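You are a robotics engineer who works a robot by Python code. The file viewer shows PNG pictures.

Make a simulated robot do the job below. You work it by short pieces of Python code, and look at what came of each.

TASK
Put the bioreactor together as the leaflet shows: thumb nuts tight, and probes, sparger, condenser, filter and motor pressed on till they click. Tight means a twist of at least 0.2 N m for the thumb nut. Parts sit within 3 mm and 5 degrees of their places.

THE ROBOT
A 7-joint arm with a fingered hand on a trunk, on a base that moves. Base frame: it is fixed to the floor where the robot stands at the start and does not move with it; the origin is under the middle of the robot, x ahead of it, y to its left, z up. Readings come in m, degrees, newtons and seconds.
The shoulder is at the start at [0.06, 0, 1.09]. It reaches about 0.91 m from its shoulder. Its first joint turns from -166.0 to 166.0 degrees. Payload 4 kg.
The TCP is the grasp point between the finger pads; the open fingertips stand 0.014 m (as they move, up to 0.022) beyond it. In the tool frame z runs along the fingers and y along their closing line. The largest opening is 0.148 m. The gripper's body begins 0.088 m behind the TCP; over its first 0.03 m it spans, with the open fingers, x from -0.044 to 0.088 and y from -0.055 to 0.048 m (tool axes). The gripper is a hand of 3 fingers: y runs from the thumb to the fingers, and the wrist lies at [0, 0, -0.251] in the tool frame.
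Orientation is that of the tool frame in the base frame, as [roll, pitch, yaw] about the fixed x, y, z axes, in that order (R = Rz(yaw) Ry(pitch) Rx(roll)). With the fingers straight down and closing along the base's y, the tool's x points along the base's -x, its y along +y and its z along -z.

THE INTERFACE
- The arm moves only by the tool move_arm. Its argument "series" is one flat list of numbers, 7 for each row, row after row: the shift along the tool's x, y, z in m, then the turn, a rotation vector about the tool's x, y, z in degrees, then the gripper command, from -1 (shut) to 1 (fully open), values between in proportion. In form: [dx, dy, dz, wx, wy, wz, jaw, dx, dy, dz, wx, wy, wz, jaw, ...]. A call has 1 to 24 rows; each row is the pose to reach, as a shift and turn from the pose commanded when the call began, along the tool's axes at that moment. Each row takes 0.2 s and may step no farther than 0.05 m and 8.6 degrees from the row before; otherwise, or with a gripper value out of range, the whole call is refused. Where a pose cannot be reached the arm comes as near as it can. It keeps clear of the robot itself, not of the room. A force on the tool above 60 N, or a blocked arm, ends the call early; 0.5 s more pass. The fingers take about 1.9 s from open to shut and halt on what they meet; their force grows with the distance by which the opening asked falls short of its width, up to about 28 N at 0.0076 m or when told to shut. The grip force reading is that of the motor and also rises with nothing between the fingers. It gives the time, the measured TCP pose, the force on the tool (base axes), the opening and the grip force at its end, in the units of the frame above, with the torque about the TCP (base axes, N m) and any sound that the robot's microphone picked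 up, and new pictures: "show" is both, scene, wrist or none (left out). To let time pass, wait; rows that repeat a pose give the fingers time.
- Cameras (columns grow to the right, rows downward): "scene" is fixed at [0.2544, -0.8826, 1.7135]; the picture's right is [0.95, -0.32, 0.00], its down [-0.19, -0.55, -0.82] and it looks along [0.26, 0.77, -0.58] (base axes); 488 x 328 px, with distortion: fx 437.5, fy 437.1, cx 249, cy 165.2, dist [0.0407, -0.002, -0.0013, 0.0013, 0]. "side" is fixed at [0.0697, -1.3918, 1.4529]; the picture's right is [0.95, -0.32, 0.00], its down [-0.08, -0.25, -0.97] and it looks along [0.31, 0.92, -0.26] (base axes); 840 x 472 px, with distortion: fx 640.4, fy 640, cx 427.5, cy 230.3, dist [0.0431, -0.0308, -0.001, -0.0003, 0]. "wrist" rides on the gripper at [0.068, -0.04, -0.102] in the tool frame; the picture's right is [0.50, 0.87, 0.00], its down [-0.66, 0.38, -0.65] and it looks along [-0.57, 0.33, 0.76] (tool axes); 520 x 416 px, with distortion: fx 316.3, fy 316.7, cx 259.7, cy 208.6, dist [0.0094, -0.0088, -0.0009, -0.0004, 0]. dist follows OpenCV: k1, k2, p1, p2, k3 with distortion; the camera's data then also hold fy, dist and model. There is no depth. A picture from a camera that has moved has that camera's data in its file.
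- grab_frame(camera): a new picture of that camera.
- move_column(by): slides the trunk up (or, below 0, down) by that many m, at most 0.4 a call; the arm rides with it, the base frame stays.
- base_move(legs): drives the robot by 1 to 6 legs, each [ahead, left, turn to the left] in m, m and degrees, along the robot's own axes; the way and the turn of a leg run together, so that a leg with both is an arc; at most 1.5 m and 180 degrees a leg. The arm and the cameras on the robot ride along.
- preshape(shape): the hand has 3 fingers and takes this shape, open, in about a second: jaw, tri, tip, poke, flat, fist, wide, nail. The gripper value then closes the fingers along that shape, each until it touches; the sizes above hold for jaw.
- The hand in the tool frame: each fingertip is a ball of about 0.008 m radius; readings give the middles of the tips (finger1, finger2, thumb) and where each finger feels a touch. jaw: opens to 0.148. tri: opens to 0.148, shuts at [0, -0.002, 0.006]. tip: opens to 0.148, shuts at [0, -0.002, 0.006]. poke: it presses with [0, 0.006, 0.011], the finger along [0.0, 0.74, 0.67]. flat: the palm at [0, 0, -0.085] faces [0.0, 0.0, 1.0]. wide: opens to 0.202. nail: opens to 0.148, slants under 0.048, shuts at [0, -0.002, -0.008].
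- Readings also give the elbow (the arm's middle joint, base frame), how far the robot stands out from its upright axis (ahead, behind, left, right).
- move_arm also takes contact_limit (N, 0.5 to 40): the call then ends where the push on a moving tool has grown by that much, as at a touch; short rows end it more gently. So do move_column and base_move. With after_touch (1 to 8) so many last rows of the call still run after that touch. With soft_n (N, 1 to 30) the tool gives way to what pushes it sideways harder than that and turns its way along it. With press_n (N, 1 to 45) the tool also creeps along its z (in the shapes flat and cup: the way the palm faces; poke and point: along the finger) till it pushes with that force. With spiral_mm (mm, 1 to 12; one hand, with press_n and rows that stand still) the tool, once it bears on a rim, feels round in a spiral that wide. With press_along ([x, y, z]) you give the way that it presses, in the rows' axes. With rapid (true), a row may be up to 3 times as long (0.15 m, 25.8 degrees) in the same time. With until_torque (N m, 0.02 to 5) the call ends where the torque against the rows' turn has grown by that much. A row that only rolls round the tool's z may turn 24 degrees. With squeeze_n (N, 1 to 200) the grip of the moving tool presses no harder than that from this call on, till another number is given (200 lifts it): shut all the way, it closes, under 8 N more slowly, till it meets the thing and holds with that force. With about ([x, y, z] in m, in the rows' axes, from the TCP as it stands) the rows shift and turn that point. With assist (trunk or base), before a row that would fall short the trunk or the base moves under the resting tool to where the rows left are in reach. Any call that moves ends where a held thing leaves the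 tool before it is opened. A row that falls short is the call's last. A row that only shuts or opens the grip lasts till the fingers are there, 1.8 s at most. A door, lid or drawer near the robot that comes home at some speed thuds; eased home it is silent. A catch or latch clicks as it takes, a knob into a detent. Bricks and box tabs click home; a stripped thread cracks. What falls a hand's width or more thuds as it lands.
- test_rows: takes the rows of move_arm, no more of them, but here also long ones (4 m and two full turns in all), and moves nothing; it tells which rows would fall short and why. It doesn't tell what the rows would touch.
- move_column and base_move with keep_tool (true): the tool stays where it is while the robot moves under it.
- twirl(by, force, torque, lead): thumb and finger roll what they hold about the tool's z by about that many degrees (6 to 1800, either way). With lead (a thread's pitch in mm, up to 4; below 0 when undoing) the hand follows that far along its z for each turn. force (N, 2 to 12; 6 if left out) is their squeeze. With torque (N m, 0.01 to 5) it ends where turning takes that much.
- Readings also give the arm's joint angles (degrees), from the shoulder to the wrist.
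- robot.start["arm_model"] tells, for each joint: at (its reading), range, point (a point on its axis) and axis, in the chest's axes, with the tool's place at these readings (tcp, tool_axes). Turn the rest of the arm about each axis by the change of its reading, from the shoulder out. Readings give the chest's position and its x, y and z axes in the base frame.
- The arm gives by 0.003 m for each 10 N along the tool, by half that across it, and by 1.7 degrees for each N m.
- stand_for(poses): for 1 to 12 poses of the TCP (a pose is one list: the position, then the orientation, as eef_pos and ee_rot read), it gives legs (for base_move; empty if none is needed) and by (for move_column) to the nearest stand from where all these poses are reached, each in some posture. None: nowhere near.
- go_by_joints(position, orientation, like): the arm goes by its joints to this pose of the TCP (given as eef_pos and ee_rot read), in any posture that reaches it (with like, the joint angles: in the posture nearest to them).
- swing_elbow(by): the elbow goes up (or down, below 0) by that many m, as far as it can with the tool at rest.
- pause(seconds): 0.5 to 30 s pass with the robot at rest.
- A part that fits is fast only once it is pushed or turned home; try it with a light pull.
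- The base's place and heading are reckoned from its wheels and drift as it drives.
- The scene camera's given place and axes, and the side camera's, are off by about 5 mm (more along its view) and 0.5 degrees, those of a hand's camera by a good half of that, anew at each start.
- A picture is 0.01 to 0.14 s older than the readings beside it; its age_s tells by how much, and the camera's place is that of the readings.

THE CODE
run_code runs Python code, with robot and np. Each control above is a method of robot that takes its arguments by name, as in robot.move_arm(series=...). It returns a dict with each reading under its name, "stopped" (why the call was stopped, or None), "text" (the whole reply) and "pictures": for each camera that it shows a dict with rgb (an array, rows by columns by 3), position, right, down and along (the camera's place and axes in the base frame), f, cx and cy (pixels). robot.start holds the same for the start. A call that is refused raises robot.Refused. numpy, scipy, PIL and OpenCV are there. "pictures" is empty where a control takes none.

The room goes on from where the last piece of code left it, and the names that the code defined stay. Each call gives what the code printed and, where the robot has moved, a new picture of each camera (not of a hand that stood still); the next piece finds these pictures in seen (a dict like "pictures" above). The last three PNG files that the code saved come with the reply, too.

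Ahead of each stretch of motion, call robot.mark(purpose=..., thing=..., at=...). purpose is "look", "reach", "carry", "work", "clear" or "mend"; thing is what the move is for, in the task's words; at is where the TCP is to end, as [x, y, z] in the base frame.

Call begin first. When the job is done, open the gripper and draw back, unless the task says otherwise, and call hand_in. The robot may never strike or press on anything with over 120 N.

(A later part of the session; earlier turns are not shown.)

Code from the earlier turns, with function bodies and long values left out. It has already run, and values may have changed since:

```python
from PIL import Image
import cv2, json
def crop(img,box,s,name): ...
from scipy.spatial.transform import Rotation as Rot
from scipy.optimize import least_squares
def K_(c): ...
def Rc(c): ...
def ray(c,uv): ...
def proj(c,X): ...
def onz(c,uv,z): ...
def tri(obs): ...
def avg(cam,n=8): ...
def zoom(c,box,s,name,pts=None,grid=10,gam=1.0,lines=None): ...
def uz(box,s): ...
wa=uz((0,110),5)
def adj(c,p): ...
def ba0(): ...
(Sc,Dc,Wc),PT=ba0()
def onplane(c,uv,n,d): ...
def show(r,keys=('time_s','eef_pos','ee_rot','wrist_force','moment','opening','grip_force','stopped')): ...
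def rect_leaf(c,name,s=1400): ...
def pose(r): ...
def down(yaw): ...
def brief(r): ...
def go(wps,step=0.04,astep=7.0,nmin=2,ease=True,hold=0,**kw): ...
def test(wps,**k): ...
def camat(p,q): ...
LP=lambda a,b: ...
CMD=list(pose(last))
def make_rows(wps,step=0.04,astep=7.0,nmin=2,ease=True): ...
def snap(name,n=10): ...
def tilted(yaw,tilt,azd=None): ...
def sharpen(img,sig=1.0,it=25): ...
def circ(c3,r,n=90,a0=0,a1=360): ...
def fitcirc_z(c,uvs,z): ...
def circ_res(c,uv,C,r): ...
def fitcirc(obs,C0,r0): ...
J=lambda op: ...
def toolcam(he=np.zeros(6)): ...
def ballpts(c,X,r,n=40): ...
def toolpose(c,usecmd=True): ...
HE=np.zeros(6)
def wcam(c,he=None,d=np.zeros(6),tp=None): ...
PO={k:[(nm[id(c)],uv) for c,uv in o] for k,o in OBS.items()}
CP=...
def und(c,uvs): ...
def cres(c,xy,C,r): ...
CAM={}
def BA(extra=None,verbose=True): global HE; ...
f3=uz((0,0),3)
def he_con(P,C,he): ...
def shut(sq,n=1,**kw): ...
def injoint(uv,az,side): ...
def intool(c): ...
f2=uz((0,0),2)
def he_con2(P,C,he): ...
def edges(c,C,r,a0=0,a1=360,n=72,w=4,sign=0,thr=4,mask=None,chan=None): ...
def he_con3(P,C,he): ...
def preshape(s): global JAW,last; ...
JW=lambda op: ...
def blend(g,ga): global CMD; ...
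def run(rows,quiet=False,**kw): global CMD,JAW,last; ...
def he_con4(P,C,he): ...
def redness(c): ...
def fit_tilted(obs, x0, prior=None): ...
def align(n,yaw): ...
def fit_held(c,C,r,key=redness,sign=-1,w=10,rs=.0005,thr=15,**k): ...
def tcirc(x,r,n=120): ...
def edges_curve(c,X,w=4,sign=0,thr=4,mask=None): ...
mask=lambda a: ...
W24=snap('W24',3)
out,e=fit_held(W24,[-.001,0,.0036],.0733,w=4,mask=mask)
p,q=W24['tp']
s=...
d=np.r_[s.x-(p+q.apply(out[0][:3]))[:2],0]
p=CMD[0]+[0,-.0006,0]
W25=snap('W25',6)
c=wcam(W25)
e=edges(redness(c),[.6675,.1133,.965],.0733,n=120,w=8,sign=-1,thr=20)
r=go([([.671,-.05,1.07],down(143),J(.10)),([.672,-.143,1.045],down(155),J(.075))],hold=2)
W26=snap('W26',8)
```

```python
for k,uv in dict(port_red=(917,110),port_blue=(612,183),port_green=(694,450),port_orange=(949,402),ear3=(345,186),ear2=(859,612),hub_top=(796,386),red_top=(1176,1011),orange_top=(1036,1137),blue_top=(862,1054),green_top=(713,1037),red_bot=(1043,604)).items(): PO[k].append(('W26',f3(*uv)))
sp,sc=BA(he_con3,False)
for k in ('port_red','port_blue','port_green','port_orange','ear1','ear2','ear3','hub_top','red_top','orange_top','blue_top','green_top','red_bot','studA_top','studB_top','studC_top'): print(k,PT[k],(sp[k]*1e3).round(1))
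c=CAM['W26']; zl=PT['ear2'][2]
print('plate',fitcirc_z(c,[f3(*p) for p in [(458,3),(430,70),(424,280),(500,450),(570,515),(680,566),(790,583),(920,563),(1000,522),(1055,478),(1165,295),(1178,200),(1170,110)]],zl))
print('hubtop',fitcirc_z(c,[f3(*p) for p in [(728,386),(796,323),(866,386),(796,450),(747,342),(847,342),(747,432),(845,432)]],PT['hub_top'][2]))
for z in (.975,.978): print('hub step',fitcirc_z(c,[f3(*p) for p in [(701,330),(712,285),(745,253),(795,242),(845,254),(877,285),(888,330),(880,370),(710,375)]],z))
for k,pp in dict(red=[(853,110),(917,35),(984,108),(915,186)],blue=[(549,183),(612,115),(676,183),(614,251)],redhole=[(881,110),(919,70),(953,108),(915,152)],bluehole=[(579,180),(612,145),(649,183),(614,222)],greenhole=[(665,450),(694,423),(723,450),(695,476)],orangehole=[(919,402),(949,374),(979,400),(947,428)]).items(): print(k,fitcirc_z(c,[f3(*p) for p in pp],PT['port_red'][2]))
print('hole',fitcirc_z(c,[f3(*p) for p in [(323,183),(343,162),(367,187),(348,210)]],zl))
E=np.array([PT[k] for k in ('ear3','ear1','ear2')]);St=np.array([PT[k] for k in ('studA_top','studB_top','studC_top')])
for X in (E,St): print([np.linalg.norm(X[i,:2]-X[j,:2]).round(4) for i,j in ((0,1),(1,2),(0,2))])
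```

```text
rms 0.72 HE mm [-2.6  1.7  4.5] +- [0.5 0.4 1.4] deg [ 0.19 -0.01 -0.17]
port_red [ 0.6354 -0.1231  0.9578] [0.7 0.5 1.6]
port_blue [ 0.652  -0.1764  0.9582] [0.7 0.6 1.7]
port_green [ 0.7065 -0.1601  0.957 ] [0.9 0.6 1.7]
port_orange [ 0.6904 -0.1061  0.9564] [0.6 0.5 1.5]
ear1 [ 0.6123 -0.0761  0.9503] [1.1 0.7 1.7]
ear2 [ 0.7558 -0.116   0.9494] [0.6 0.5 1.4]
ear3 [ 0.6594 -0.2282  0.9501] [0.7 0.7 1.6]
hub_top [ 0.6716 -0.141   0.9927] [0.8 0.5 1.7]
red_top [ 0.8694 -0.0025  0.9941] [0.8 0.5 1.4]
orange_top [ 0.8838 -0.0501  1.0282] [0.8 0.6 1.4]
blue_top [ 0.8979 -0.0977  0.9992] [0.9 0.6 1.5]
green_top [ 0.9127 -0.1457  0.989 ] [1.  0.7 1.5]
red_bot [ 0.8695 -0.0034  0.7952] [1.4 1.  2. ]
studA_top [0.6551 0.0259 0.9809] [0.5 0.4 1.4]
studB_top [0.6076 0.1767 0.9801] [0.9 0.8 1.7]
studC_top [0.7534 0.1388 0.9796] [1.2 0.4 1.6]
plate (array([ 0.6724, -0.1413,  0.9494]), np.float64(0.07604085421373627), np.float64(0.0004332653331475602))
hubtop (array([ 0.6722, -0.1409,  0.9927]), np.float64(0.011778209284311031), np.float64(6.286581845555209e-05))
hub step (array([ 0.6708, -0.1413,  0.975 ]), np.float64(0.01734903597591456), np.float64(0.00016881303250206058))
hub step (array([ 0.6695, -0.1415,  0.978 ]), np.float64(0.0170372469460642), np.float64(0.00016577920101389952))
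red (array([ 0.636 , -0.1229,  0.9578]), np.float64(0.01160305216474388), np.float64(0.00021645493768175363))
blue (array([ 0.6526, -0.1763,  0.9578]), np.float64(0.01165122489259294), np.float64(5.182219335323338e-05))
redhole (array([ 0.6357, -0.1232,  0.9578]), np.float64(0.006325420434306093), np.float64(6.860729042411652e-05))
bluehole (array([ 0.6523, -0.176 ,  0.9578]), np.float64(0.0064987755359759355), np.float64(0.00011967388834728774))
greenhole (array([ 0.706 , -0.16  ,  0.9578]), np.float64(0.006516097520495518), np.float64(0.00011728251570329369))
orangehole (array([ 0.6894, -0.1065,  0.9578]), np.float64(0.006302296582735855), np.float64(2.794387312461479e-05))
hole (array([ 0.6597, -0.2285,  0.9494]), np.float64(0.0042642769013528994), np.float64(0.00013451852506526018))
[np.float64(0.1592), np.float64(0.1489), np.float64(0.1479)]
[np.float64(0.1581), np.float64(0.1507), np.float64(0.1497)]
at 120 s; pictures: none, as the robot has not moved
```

```python
robot.mark(purpose='reach',thing='lid',at=[.6715,-.1413,.973])
r=go([([.6715,-.1413,1.0],down(155),J(.054)),([.6715,-.1413,.973],down(155),J(.052))],step=.018)
r=shut(25,2); print(r['fingertips'])
W27=snap('W27',3); zoom(W27,(0,0,520,416),2,'a.png',grid=20);
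```

```text
time_s: 121.4 | eef_pos: [0.6716, -0.1396, 0.9728] | ee_rot: [-179.9, 0.0, 155.2] | wrist_force: [-0.3, -0.3, -0.8] | moment: [0.0, 0.03, -0.02] | opening: 0.0532 | grip_force: 0.0 | joint angles: [26.4, 17.1, -10.8, 125.0, 4.8, 38.3, -88.8] | joints allow a turn about the tool's z of: [310.0, -150.0]
   meas-cmd mm [ 0.1  1.7 -0.2] deg [-0.09  0.04  0.2 ]
time_s: 123.1 | eef_pos: [0.671, -0.1415, 0.9728] | ee_rot: [-179.9, 0.0, 155.2] | wrist_force: [-0.1, 1.8, -0.2] | mean force: [-0.26, -0.05, 0.18] | moment: [0.03, 0.0, -0.05] | opening: 0.0338 | grip_force: 14.8 | touch: [[0.0141, 0.0071, 0.0061], [-0.016, 0.0094, 0.0048], [-0.0008, -0.0192, 0.0055]] | joint angles: [26.3, 17.2, -10.7, 125.1, 4.9, 38.2, -88.7] | joints allow a turn about the tool's z of: [310.0, -150.0]
   meas-cmd mm [-0.5 -0.7 -0.1] deg [-0.06  0.03  0.14]
[[0.0188, 0.0105, 0.0063], [-0.0205, 0.0125, 0.0052], [-0.0005, -0.024, 0.0055]]
at 123 s; pictures: scene, wrist, side, a.png
```

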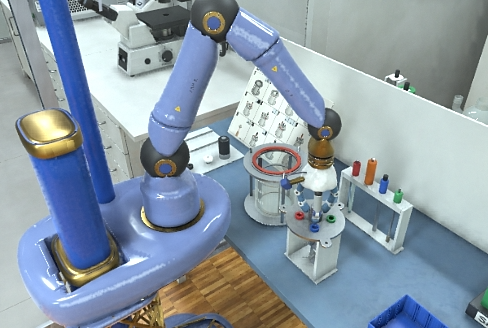

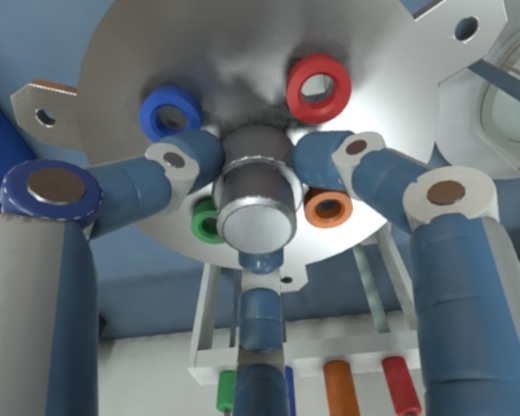

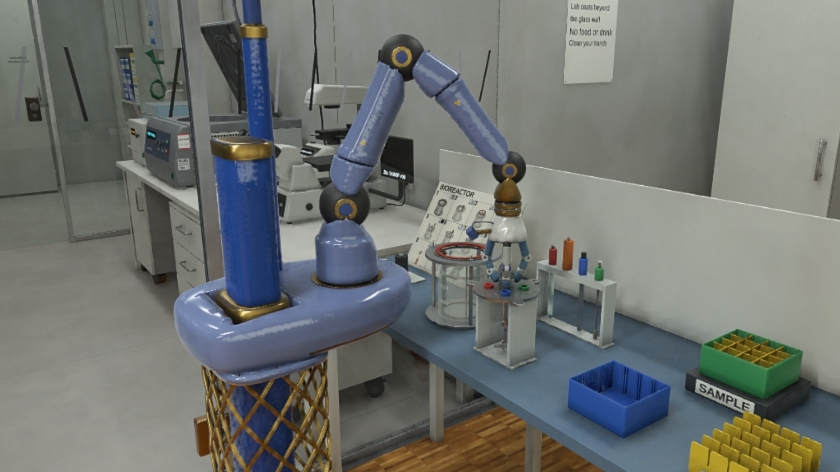

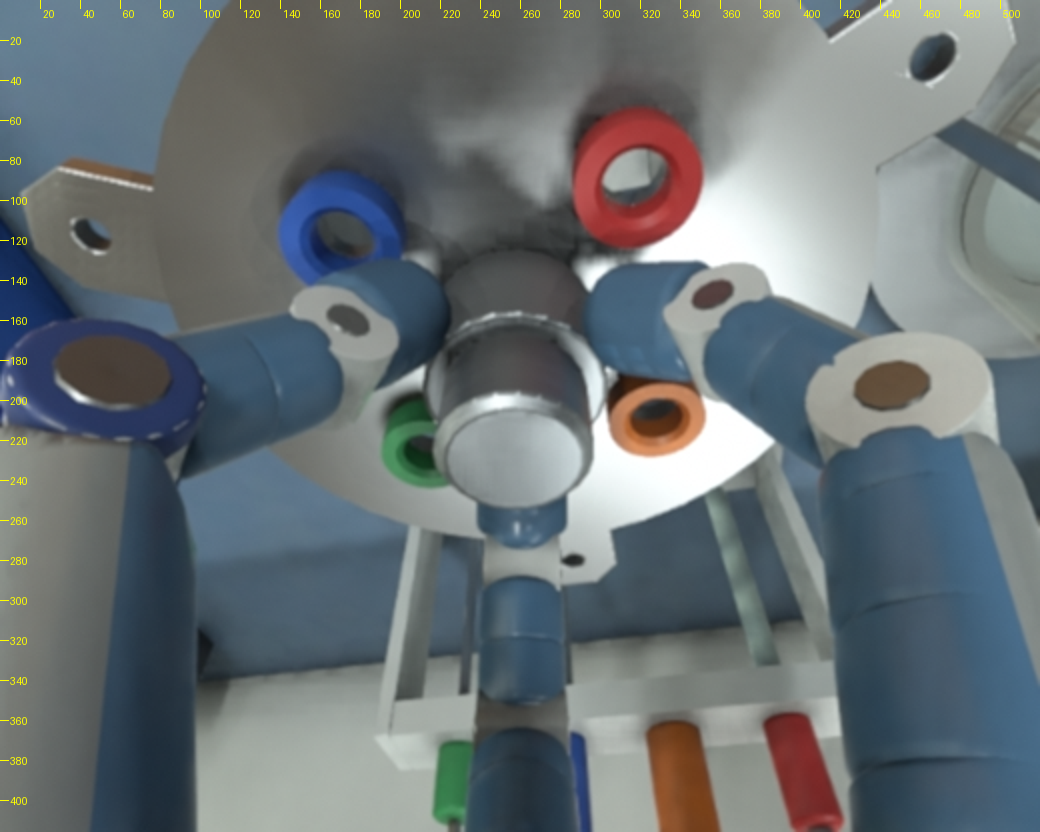

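```python
robot.mark(purpose='carry',thing='lid',at=[.6675,.1133,.995])
p=CMD[0].copy()
r=go([(p+[0,0,.015],None,None)],step=.006,hold=2); print(r['fingertips'])
W28=snap('W28',3)
Image.fromarray(np.hstack([W27['rgb'],W28['rgb']])).resize((1560,624)).save('a.png')
```

```text
time_s: 124.3 | eef_pos: [0.6719, -0.1411, 0.9866] | ee_rot: [-179.9, -0.1, 155.2] | wrist_force: [0.4, 0.5, -12.7] | mean force: [-0.22, -0.13, -12.04] | moment: [0.02, -0.02, 0.02] | opening: 0.0334 | grip_force: 25.1 | touch: [[0.0141, 0.0066, 0.0048], [-0.0158, 0.0103, 0.0042], [-0.0001, -0.019, 0.0045]] | joint angles: [26.1, 15.1, -11.0, 124.2, 4.1, 41.1, -88.1] | joints allow a turn about the tool's z of: [310.0, -90.0]
   meas-cmd mm [ 0.5 -0.2 -1.3] deg [-0.    0.11  0.1 ]
[[0.0176, 0.0103, 0.0054], [-0.0199, 0.012, 0.0047], [0.0, -0.0226, 0.0046]]
at 124 s; pictures: scene, wrist, side, a.png
```

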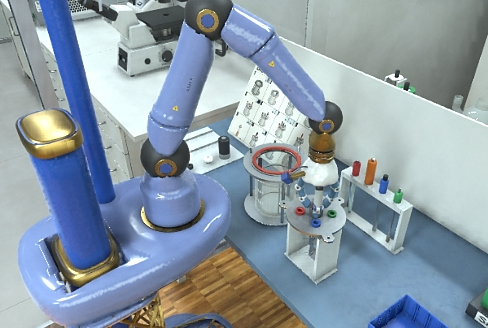

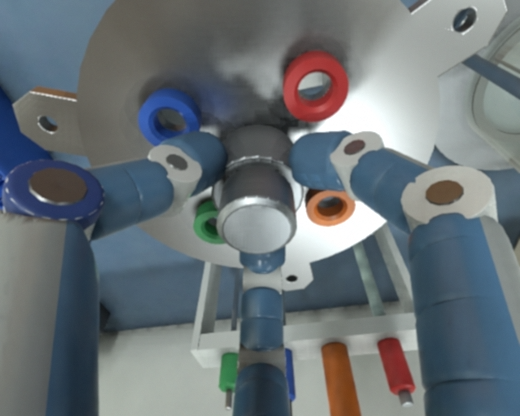

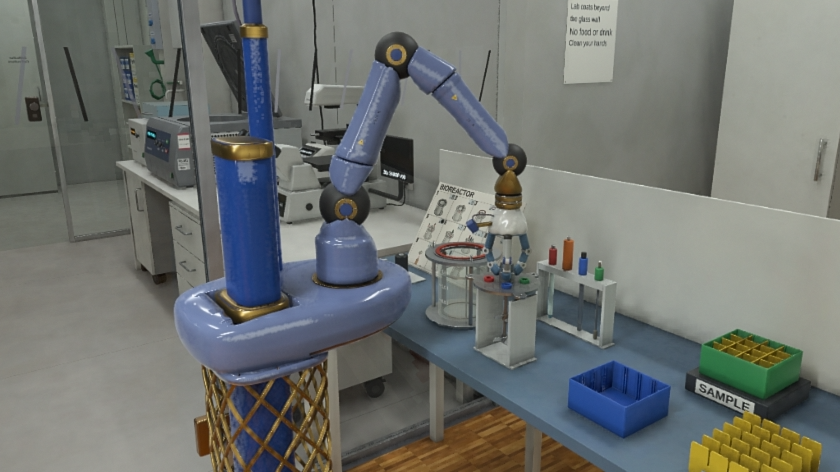

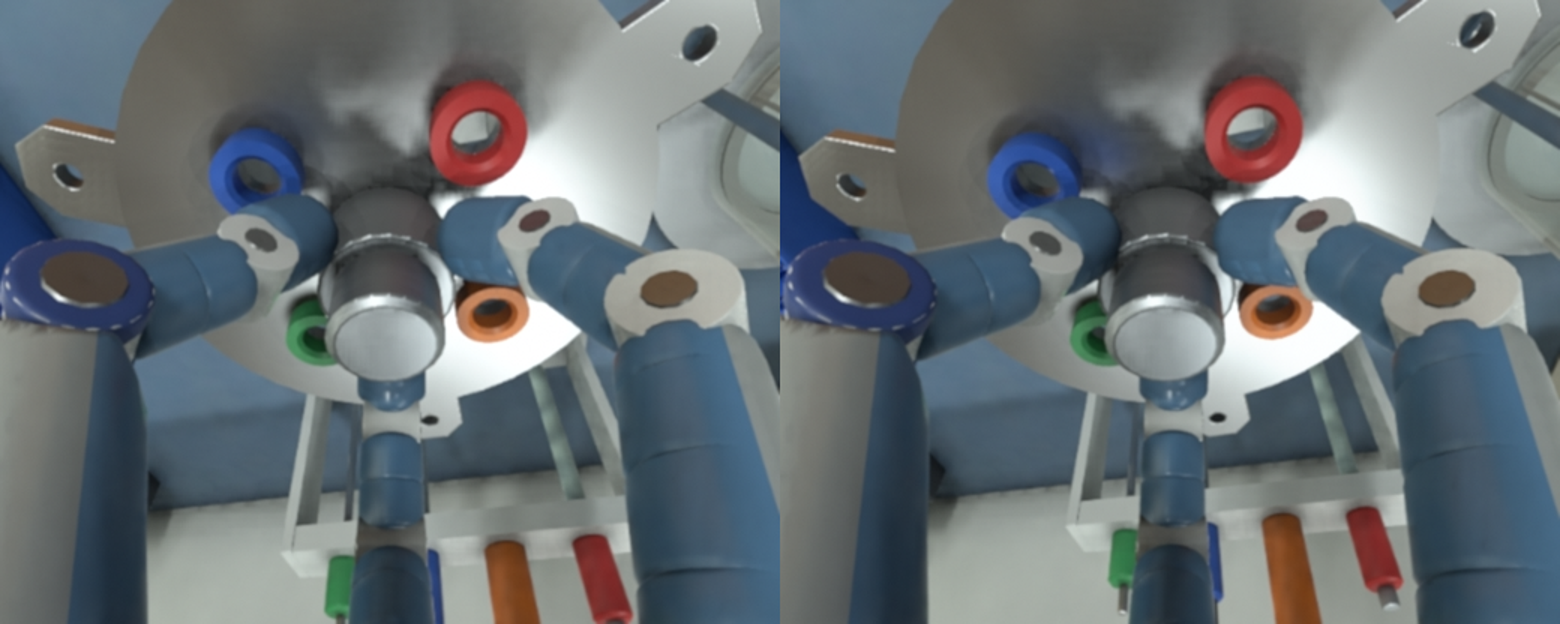

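```python
r=robot.pause(seconds=1.0); last=r; brief(r)
W29=snap('W29',3)
def shift(a,b,box):
    A=cv2.cvtColor(a['rgb'],cv2.COLOR_RGB2GRAY).astype(np.float32); B=cv2.cvtColor(b['rgb'],cv2.COLOR_RGB2GRAY).astype(np.float32)
    x0,y0,x1,y1=box; T=A[y0:y1,x0:x1]; M=np.array([[1,0,x0],[0,1,y0]],np.float32)
    try:
        _,M=cv2.findTransformECC(T,B,M,cv2.MOTION_TRANSLATION,(3,60,1e-4),None,1); return (M[:,2]-[x0,y0]).round(2)
    except Exception as ex: return None
s1,s2_=shift(W28,W29,(282,50,350,122)),shift(W28,W29,(138,88,200,135)); print(s1,s2_)
if s1 is not None and np.abs(np.r_[s1,s2_]).max()<.5:
    r=go([([.6715,-.1413,1.13],None,None),([.6712,-.125,1.18],None,None)],step=.018)
    print(shift(W28,snap('W30',2),(282,50,350,122)))
    zoom(avg('side',4),(420,110,580,300),6,'b.png');
```

```text
time_s: 125.3 | eef_pos: [0.6718, -0.141, 0.9865] | ee_rot: [-179.9, -0.1, 155.2] | wrist_force: [-0.1, 0.0, -12.8] | mean force: [0.27, 0.02, -12.5] | moment: [0.01, 0.01, 0.02] | opening: 0.0335 | grip_force: 24.5 | touch: [[0.014, 0.007, 0.0048], [-0.0165, 0.0096, 0.0048], [-0.0007, -0.0194, 0.0048]] | joint angles: [26.1, 15.1, -11.0, 124.2, 4.1, 41.1, -88.1]
[0.27 0.07] [ 0.13 -0.03]
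time_s: 128.1 | eef_pos: [0.6712, -0.1255, 1.1809] | ee_rot: [-179.9, -0.1, 155.2] | wrist_force: [1.2, -0.8, -12.1] | moment: [0.07, 0.0, -0.02] | opening: 0.0334 | grip_force: 24.4 | touch: [[0.0126, 0.0086, 0.0051], [-0.0167, 0.0106, 0.0048], [-0.0009, -0.0192, 0.0051]] | joint angles: [23.4, -0.3, -10.3, 105.5, -0.2, 74.8, -81.9] | joints allow a turn about the tool's z of: [250.0, -90.0]
   meas-cmd mm [ 0.  -0.5  0.9] deg [-0.    0.11  0.1 ]
[0.35 1.03]
at 128 s; pictures: scene, wrist, side, b.png
```

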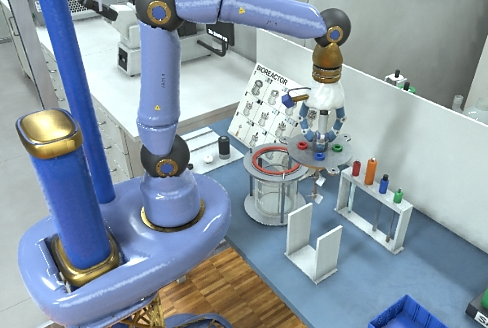

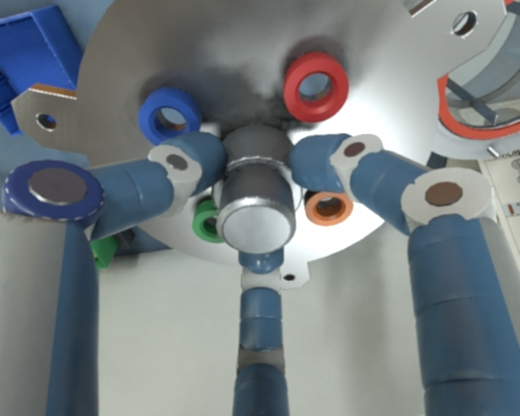

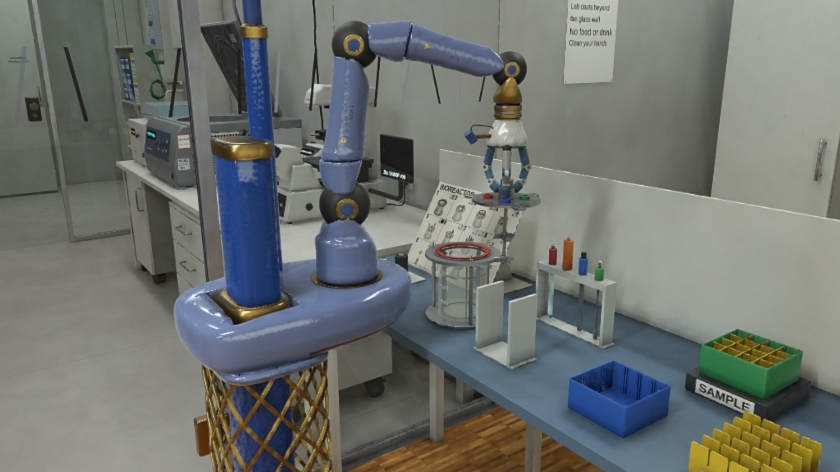

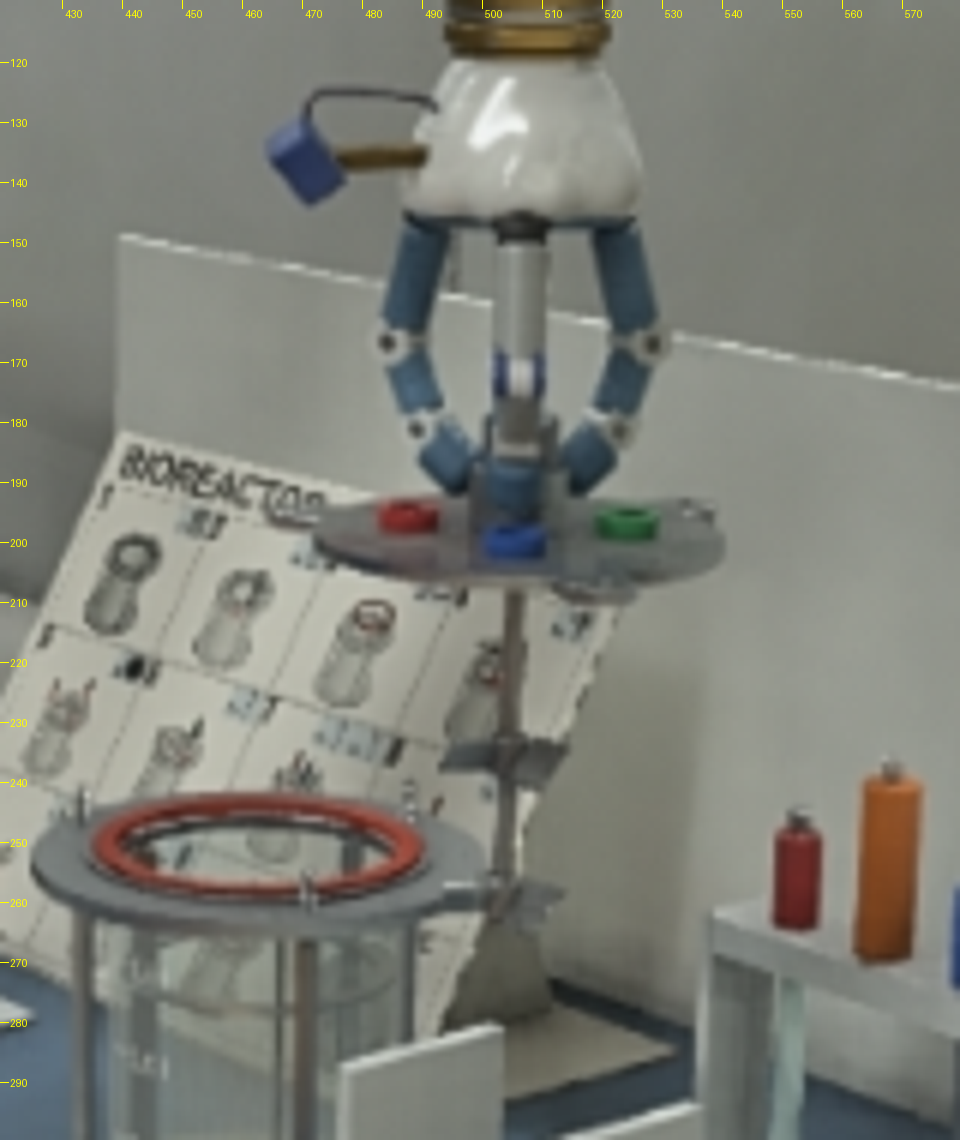

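```python
W30=snap('W30',6)
def tile(c,centres,h=22,s=8,name='a.png',pts=None,gam=1.0,cols=4):
    ims=[zoom(c,(int(u)-h,int(v)-h,int(u)+h,int(v)+h),s,None,pts=pts,gam=gam) for u,v in centres]; w=2*h*s
    T=Image.new('RGB',(w*min(cols,len(ims)),w*((len(ims)-1)//cols+1)))
    for i,im in enumerate(ims): T.paste(im,(w*(i%cols),w*(i//cols)))
    T.save(name)
def hs(c,key):
    im=c['rgb'].astype(float); R_,G_,B_=im[...,0],im[...,1],im[...,2]
    g={'red':R_-G_,'blue':B_-R_,'green':G_-R_,'orange':R_-B_}[key]; o=dict(c); o['rgb']=np.dstack([g*2]*3); return o
def intoolcam(c):
    t=dict(c); tc=toolcam(HE); t.update({k:tc[k] for k in ('position','right','down','along')}); return t
# lid model: x along ear C, top face z=0
LID={'C':[.088,0,0],'A':[.088*np.cos(np.radians(115)),-.088*np.sin(np.radians(115)),0],'B':[.088*np.cos(np.radians(115)),.088*np.sin(np.radians(115)),0]}
for k,a in dict(orange=45,red=135,blue=225,green=315).items(): LID[k]=[.040*np.cos(np.radians(a)),.040*np.sin(np.radians(a)),.008]
LID['hub']=[0,0,.0433]; LID={k:np.array(v,float) for k,v in LID.items()}
for k in ('red','blue','green','orange'): d=PT['port_'+k]-[.6715,-.1413,.9496]; print(k,np.hypot(*d[:2]).round(4),(np.degrees(np.arctan2(d[1],d[0]))-17).round(1),d[2].round(4))
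tile(W30,[(46,121),(464,23),(289,277),(256,228),(316,88),(170,115),(328,208),(210,222)],h=24,s=8)
tile(W27,[(46,117),(466,28),(287,279),(256,228),(319,89),(170,115),(328,208),(210,222)],h=24,s=8,name='b.png')
```

```text
red 0.0404 136.2 0.0082
blue 0.0401 -136.0 0.0086
green 0.0398 -45.2 0.0074
orange 0.04 44.7 0.0068
at 128 s; pictures: a.png, b.png
```

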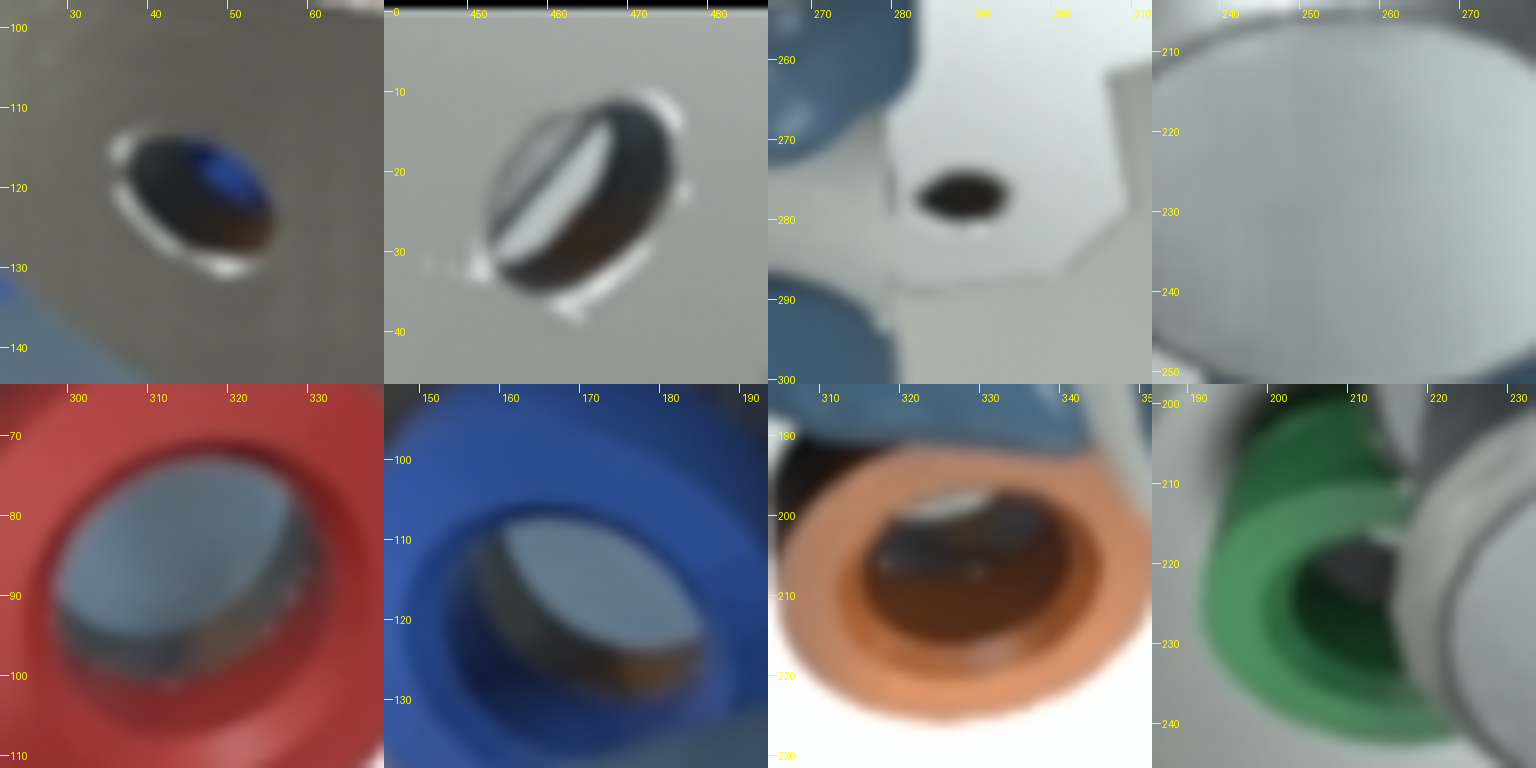

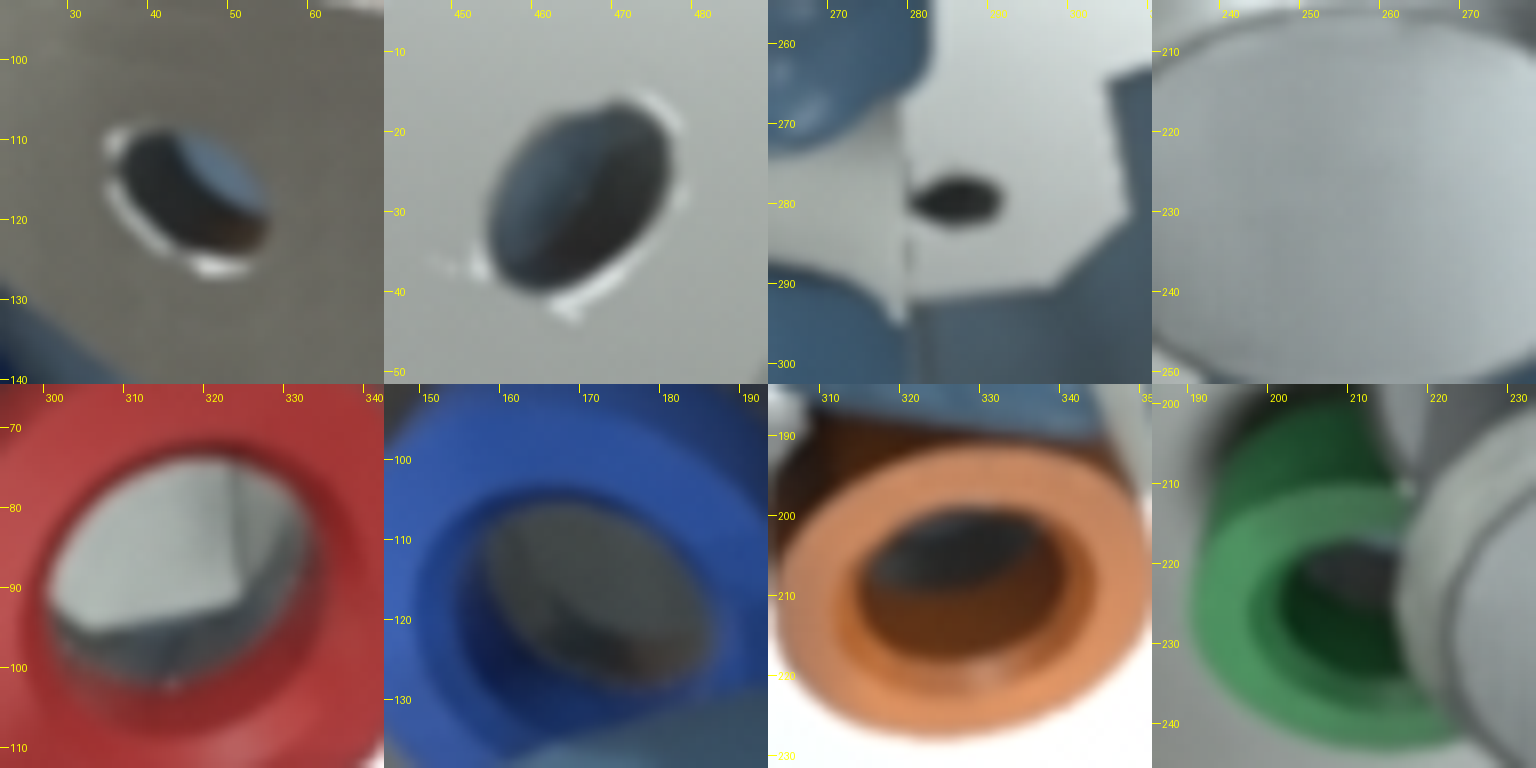

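```python
def pnp(c,obs,p0,q0,model=LID):
    def res(x):
        q=Rot.from_rotvec(x[3:])*q0; return np.concatenate([(proj(c,x[:3]+q.apply(model[k]))[0]-uv)*w for k,(uv,w) in obs.items()])
    s=least_squares(res,np.r_[p0,0,0,0],x_scale=.001); return s.x[:3],Rot.from_rotvec(s.x[3:])*q0,s.fun.round(1)
o27=dict(A=((45.7,116.9),1),B=((465.9,28.3),1),C=((286.4,279.9),1),hub=((256.5,228.5),.5))
o30=dict(A=((46.6,121.5),1),B=((464.3,23.3),1),C=((289.1,277.2),1),hub=((256.3,228.5),.5))
qz=Rot.from_euler('z',17,degrees=True)
for W,o in ((W27,o27),(W30,o30)):
    p,q=toolpose(W); pl,ql,e=pnp(wcam(W),o,p-[0,0,.023],qz); print(pl,pl-p,ql.as_euler('xyz',degrees=True),e,q.as_euler('xyz',degrees=True))
LT=(q.inv().apply(pl-p),q.inv()*ql); print(LT[0])
def tool_for(pl,ql,rel): q=ql*rel[1].inv(); return np.array(pl)-q.apply(rel[0]),q
VC=np.array([.6675,.1133,0.]); pt,qt=tool_for(VC+[0,0,1.0],qz,LT); print(pt,qt.as_euler('xyz',degrees=True))
```

```text
[ 0.6713 -0.1421  0.949 ] [ 0.0006 -0.0016 -0.0235] [-0.1214 -0.2127 16.8751] [ 0.  -0.  -0.  -0.  -0.   0.   0.   0.1] [-179.9139    0.0105  155.2185]
[ 0.6722 -0.1268  1.1563] [ 0.0006 -0.0017 -0.024 ] [ 0.0041  0.6711 18.1415] [ 0.  -0.1 -0.1 -0.1  0.   0.   0.1  0.3] [-179.9041   -0.0353  155.1985]
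[-0.0013 -0.0012  0.024 ]
[0.6666 0.1149 1.024 ] [179.6418   0.4588 154.0553]
at 128 s; pictures: none, as the robot has not moved
```

```python
r=go([([.6672,.085,1.181],qt,None),([pt[0],pt[1],1.15],qt,None),(pt,qt,None)],step=.022)
W31=snap('W31',8); c=wcam(W31)
St=np.array([VC+[0,0,z]+qz.apply(LID[k]) for k in 'ABC' for z in (.9623,.9805)])
zoom(W31,(0,0,520,416),3,'a.png',grid=20,pts=np.vstack([proj(c,circ(CP['v_out'][:3],CP['v_out'][3])),proj(c,St)]));
tile(W31,[(46,121),(464,23),(289,277),(256,228)],h=24,s=8,name='b.png')
zoom(avg('side',6),(415,200,515,280),12,'c.png');
```

```text
time_s: 133.1 | eef_pos: [0.6671, 0.1151, 1.0253] | ee_rot: [179.6, 0.2, 154.3] | wrist_force: [-0.7, -0.6, -11.9] | moment: [0.03, 0.0, 0.04] | opening: 0.033 | grip_force: 25.2 | touch: [[0.0133, 0.0073, 0.0053], [-0.0166, 0.0102, 0.0053], [-0.0009, -0.0194, 0.0049]] | joint angles: [3.7, 10.7, 9.7, 122.0, -2.3, 46.9, -39.9] | joints allow a turn about the tool's z of: [220.0, -140.0]
   meas-cmd mm [0.5 0.2 1.3] deg [0.15 0.21 0.24]
at 133 s; pictures: scene, wrist, side, a.png, b.png, c.png
```

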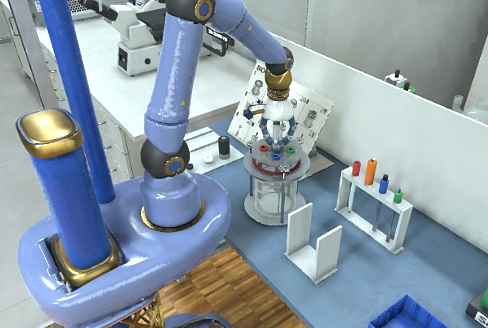

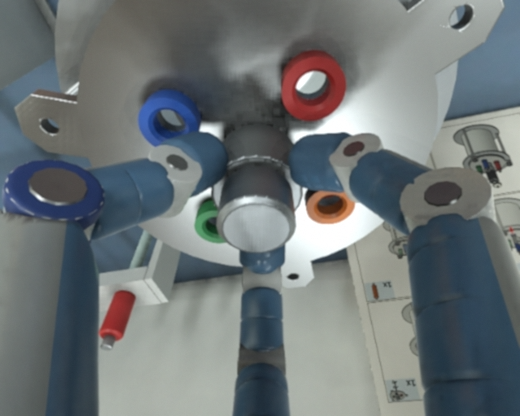

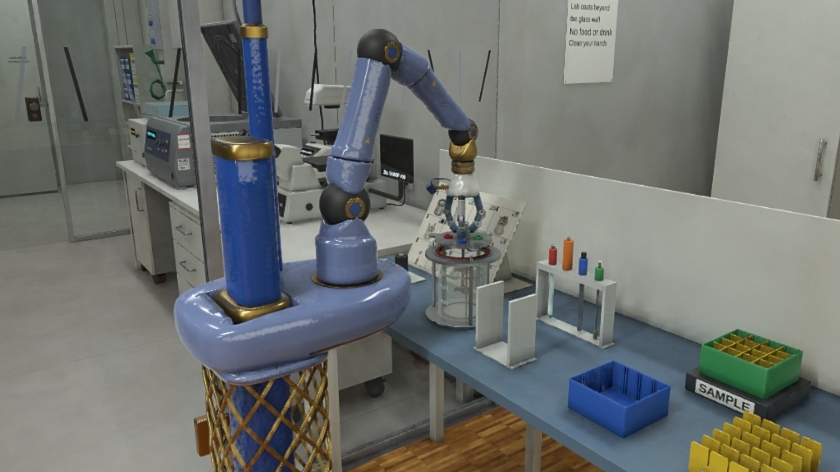

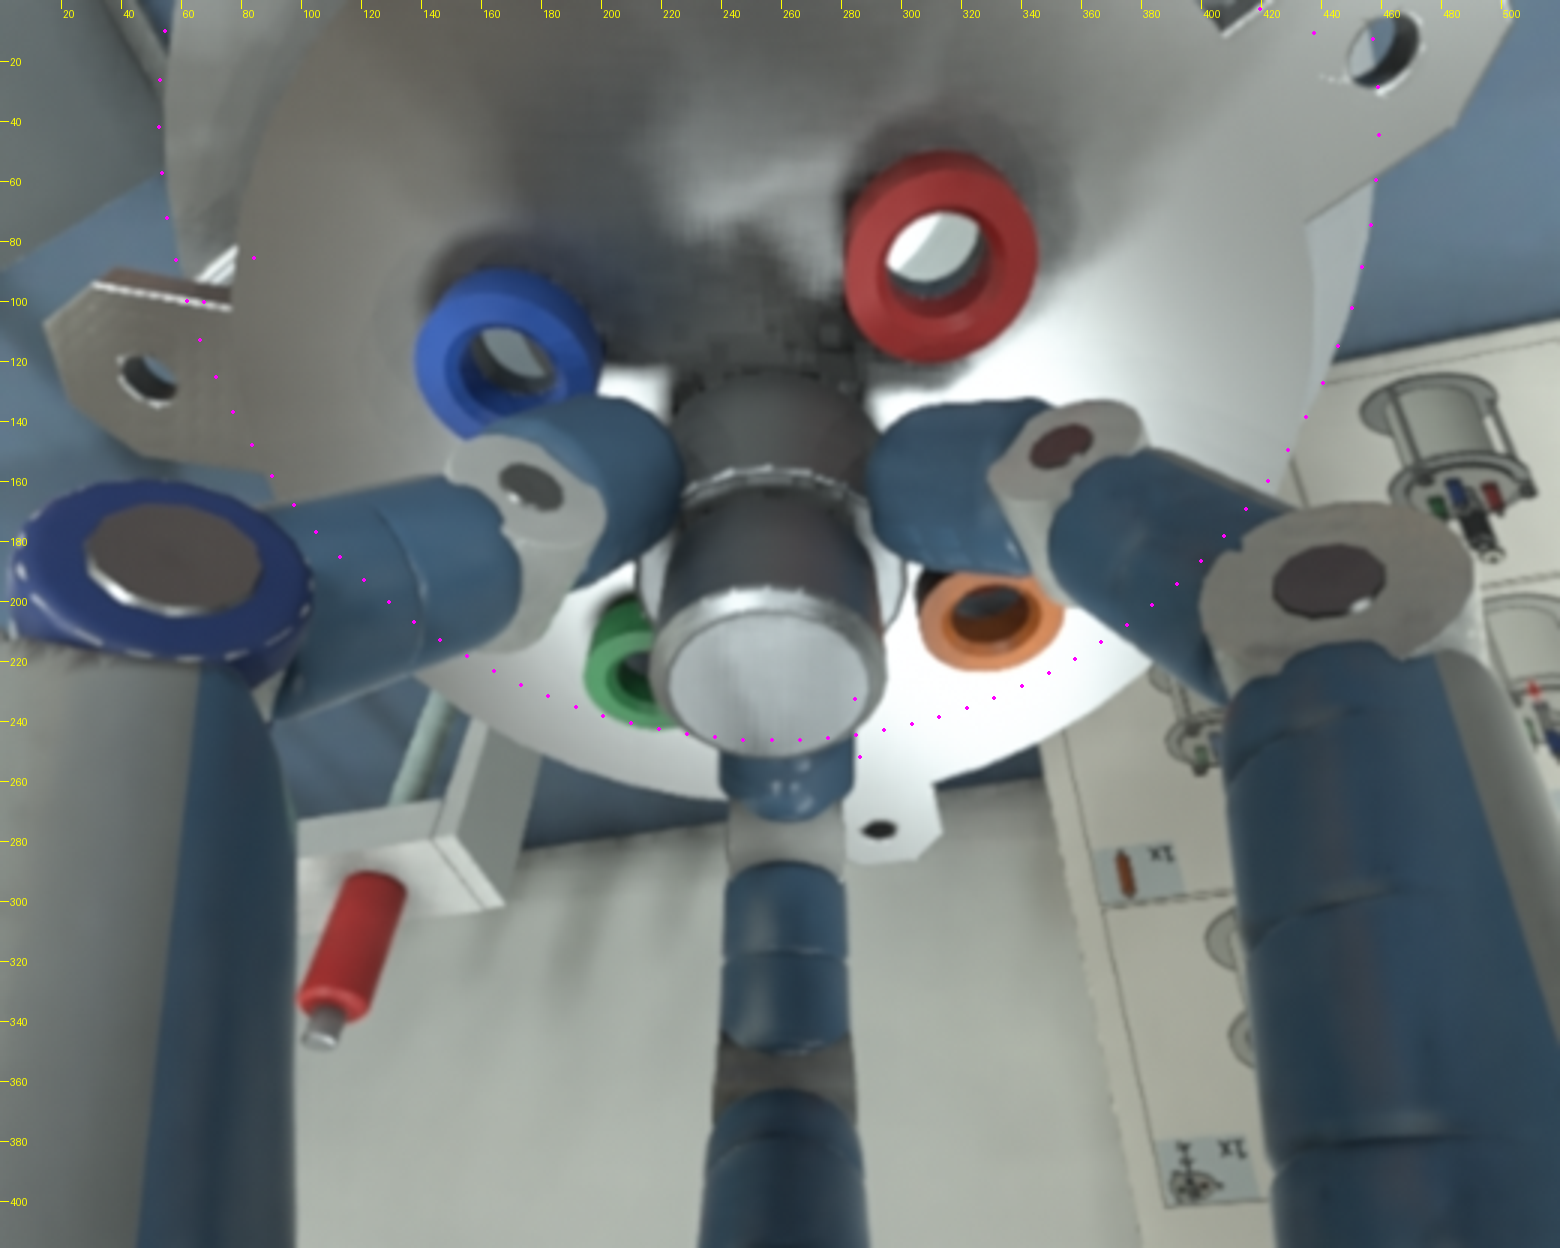

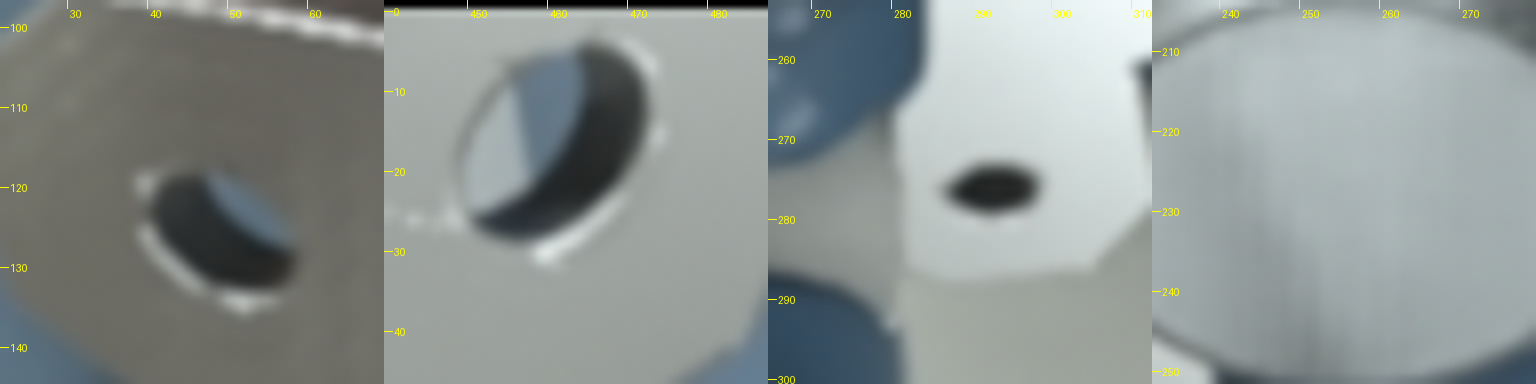

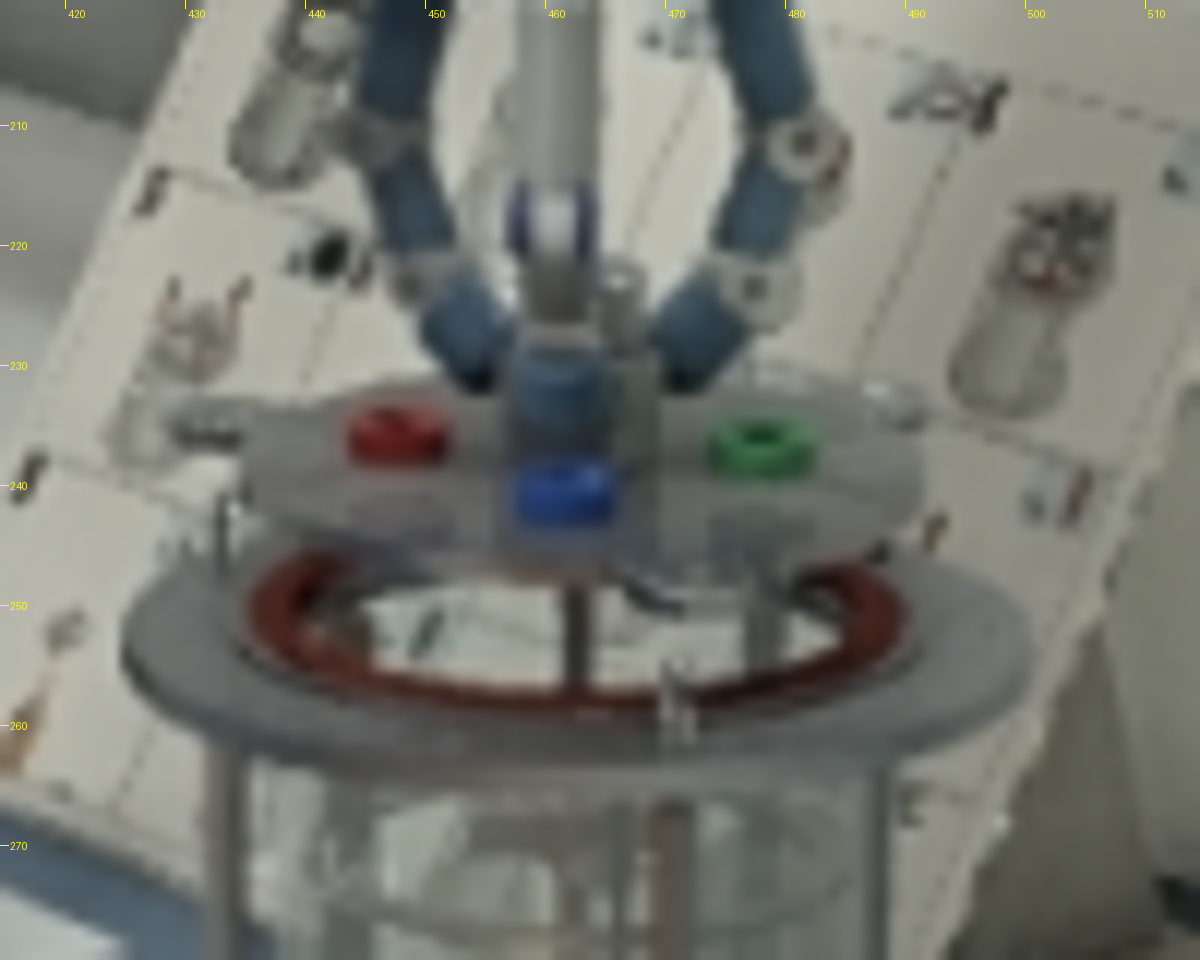

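```python
r=robot.pause(seconds=.7); last=r
W32=snap('W32',6); print(shift(W31,W32,(282,50,350,122)),shift(W31,W32,(138,88,200,135)),shift(W31,W32,(30,110,70,140)))
def lidpose(W,obs):
    p,q=toolpose(W); c=wcam(W); pl,ql,e=pnp(c,obs,p-[0,0,.023],qz); print('lid',pl,ql.as_euler('xyz',degrees=True).round(2),e); return pl,ql,(q.inv().apply(pl-p),q.inv()*ql)
o31=dict(A=((49.5,125.7),1),B=((460.6,16.2),1),C=((292.8,276.0),1),hub=((256.3,228.5),.5))
pl,ql,LT=lidpose(W31,o31)
c=wcam(W31)
e=edges(c,CP['v_out'][:3],CP['v_out'][3],n=360,w=4,thr=3,mask=lambda a:(a[0]<62 and a[1]<85) or (a[0]>425 and 62<a[1]<150))
s=least_squares(lambda x:cres(c,und(c,e),np.r_[x[:2],CP['v_out'][2]],x[2]),np.r_[CP['v_out'][:2],.1],x_scale=.001,loss='soft_l1',f_scale=.5); print(s.x,len(e),np.std(s.fun))
def stud_pts(C,q,z0=.9623,z1=.9805,r=.0028): return np.vstack([circ(C+[0,0,z]+q.apply(LID[k]),r,14) for k in 'ABC' for z in (z0,z1)])
zoom(W31,(40,50,110,130),12,'a.png',pts=np.vstack([e,proj(c,stud_pts(np.r_[s.x[:2],0],qz))]));
zoom(W25,(100,140,150,195),12,'b.png',pts=proj(CAM['W25'],stud_pts(VC,qz)));
zoom(W24,(55,210,115,270),12,'c.png',pts=proj(CAM['W24'],stud_pts(VC,qz)));
```

```text
[-0.06 -0.  ] [ 0.03 -0.06] [ 0.11 -0.01]
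lid [0.6679 0.1137 1.0001] [ 0.28 -0.12 18.74] [-0.1  0.2  0.1  0.1  0.1 -0.  -0.2 -0.5]
[0.6677 0.1133 0.1002] 48 0.33220209687436514
at 134 s; pictures: scene, wrist, side, a.png, b.png, c.png
```

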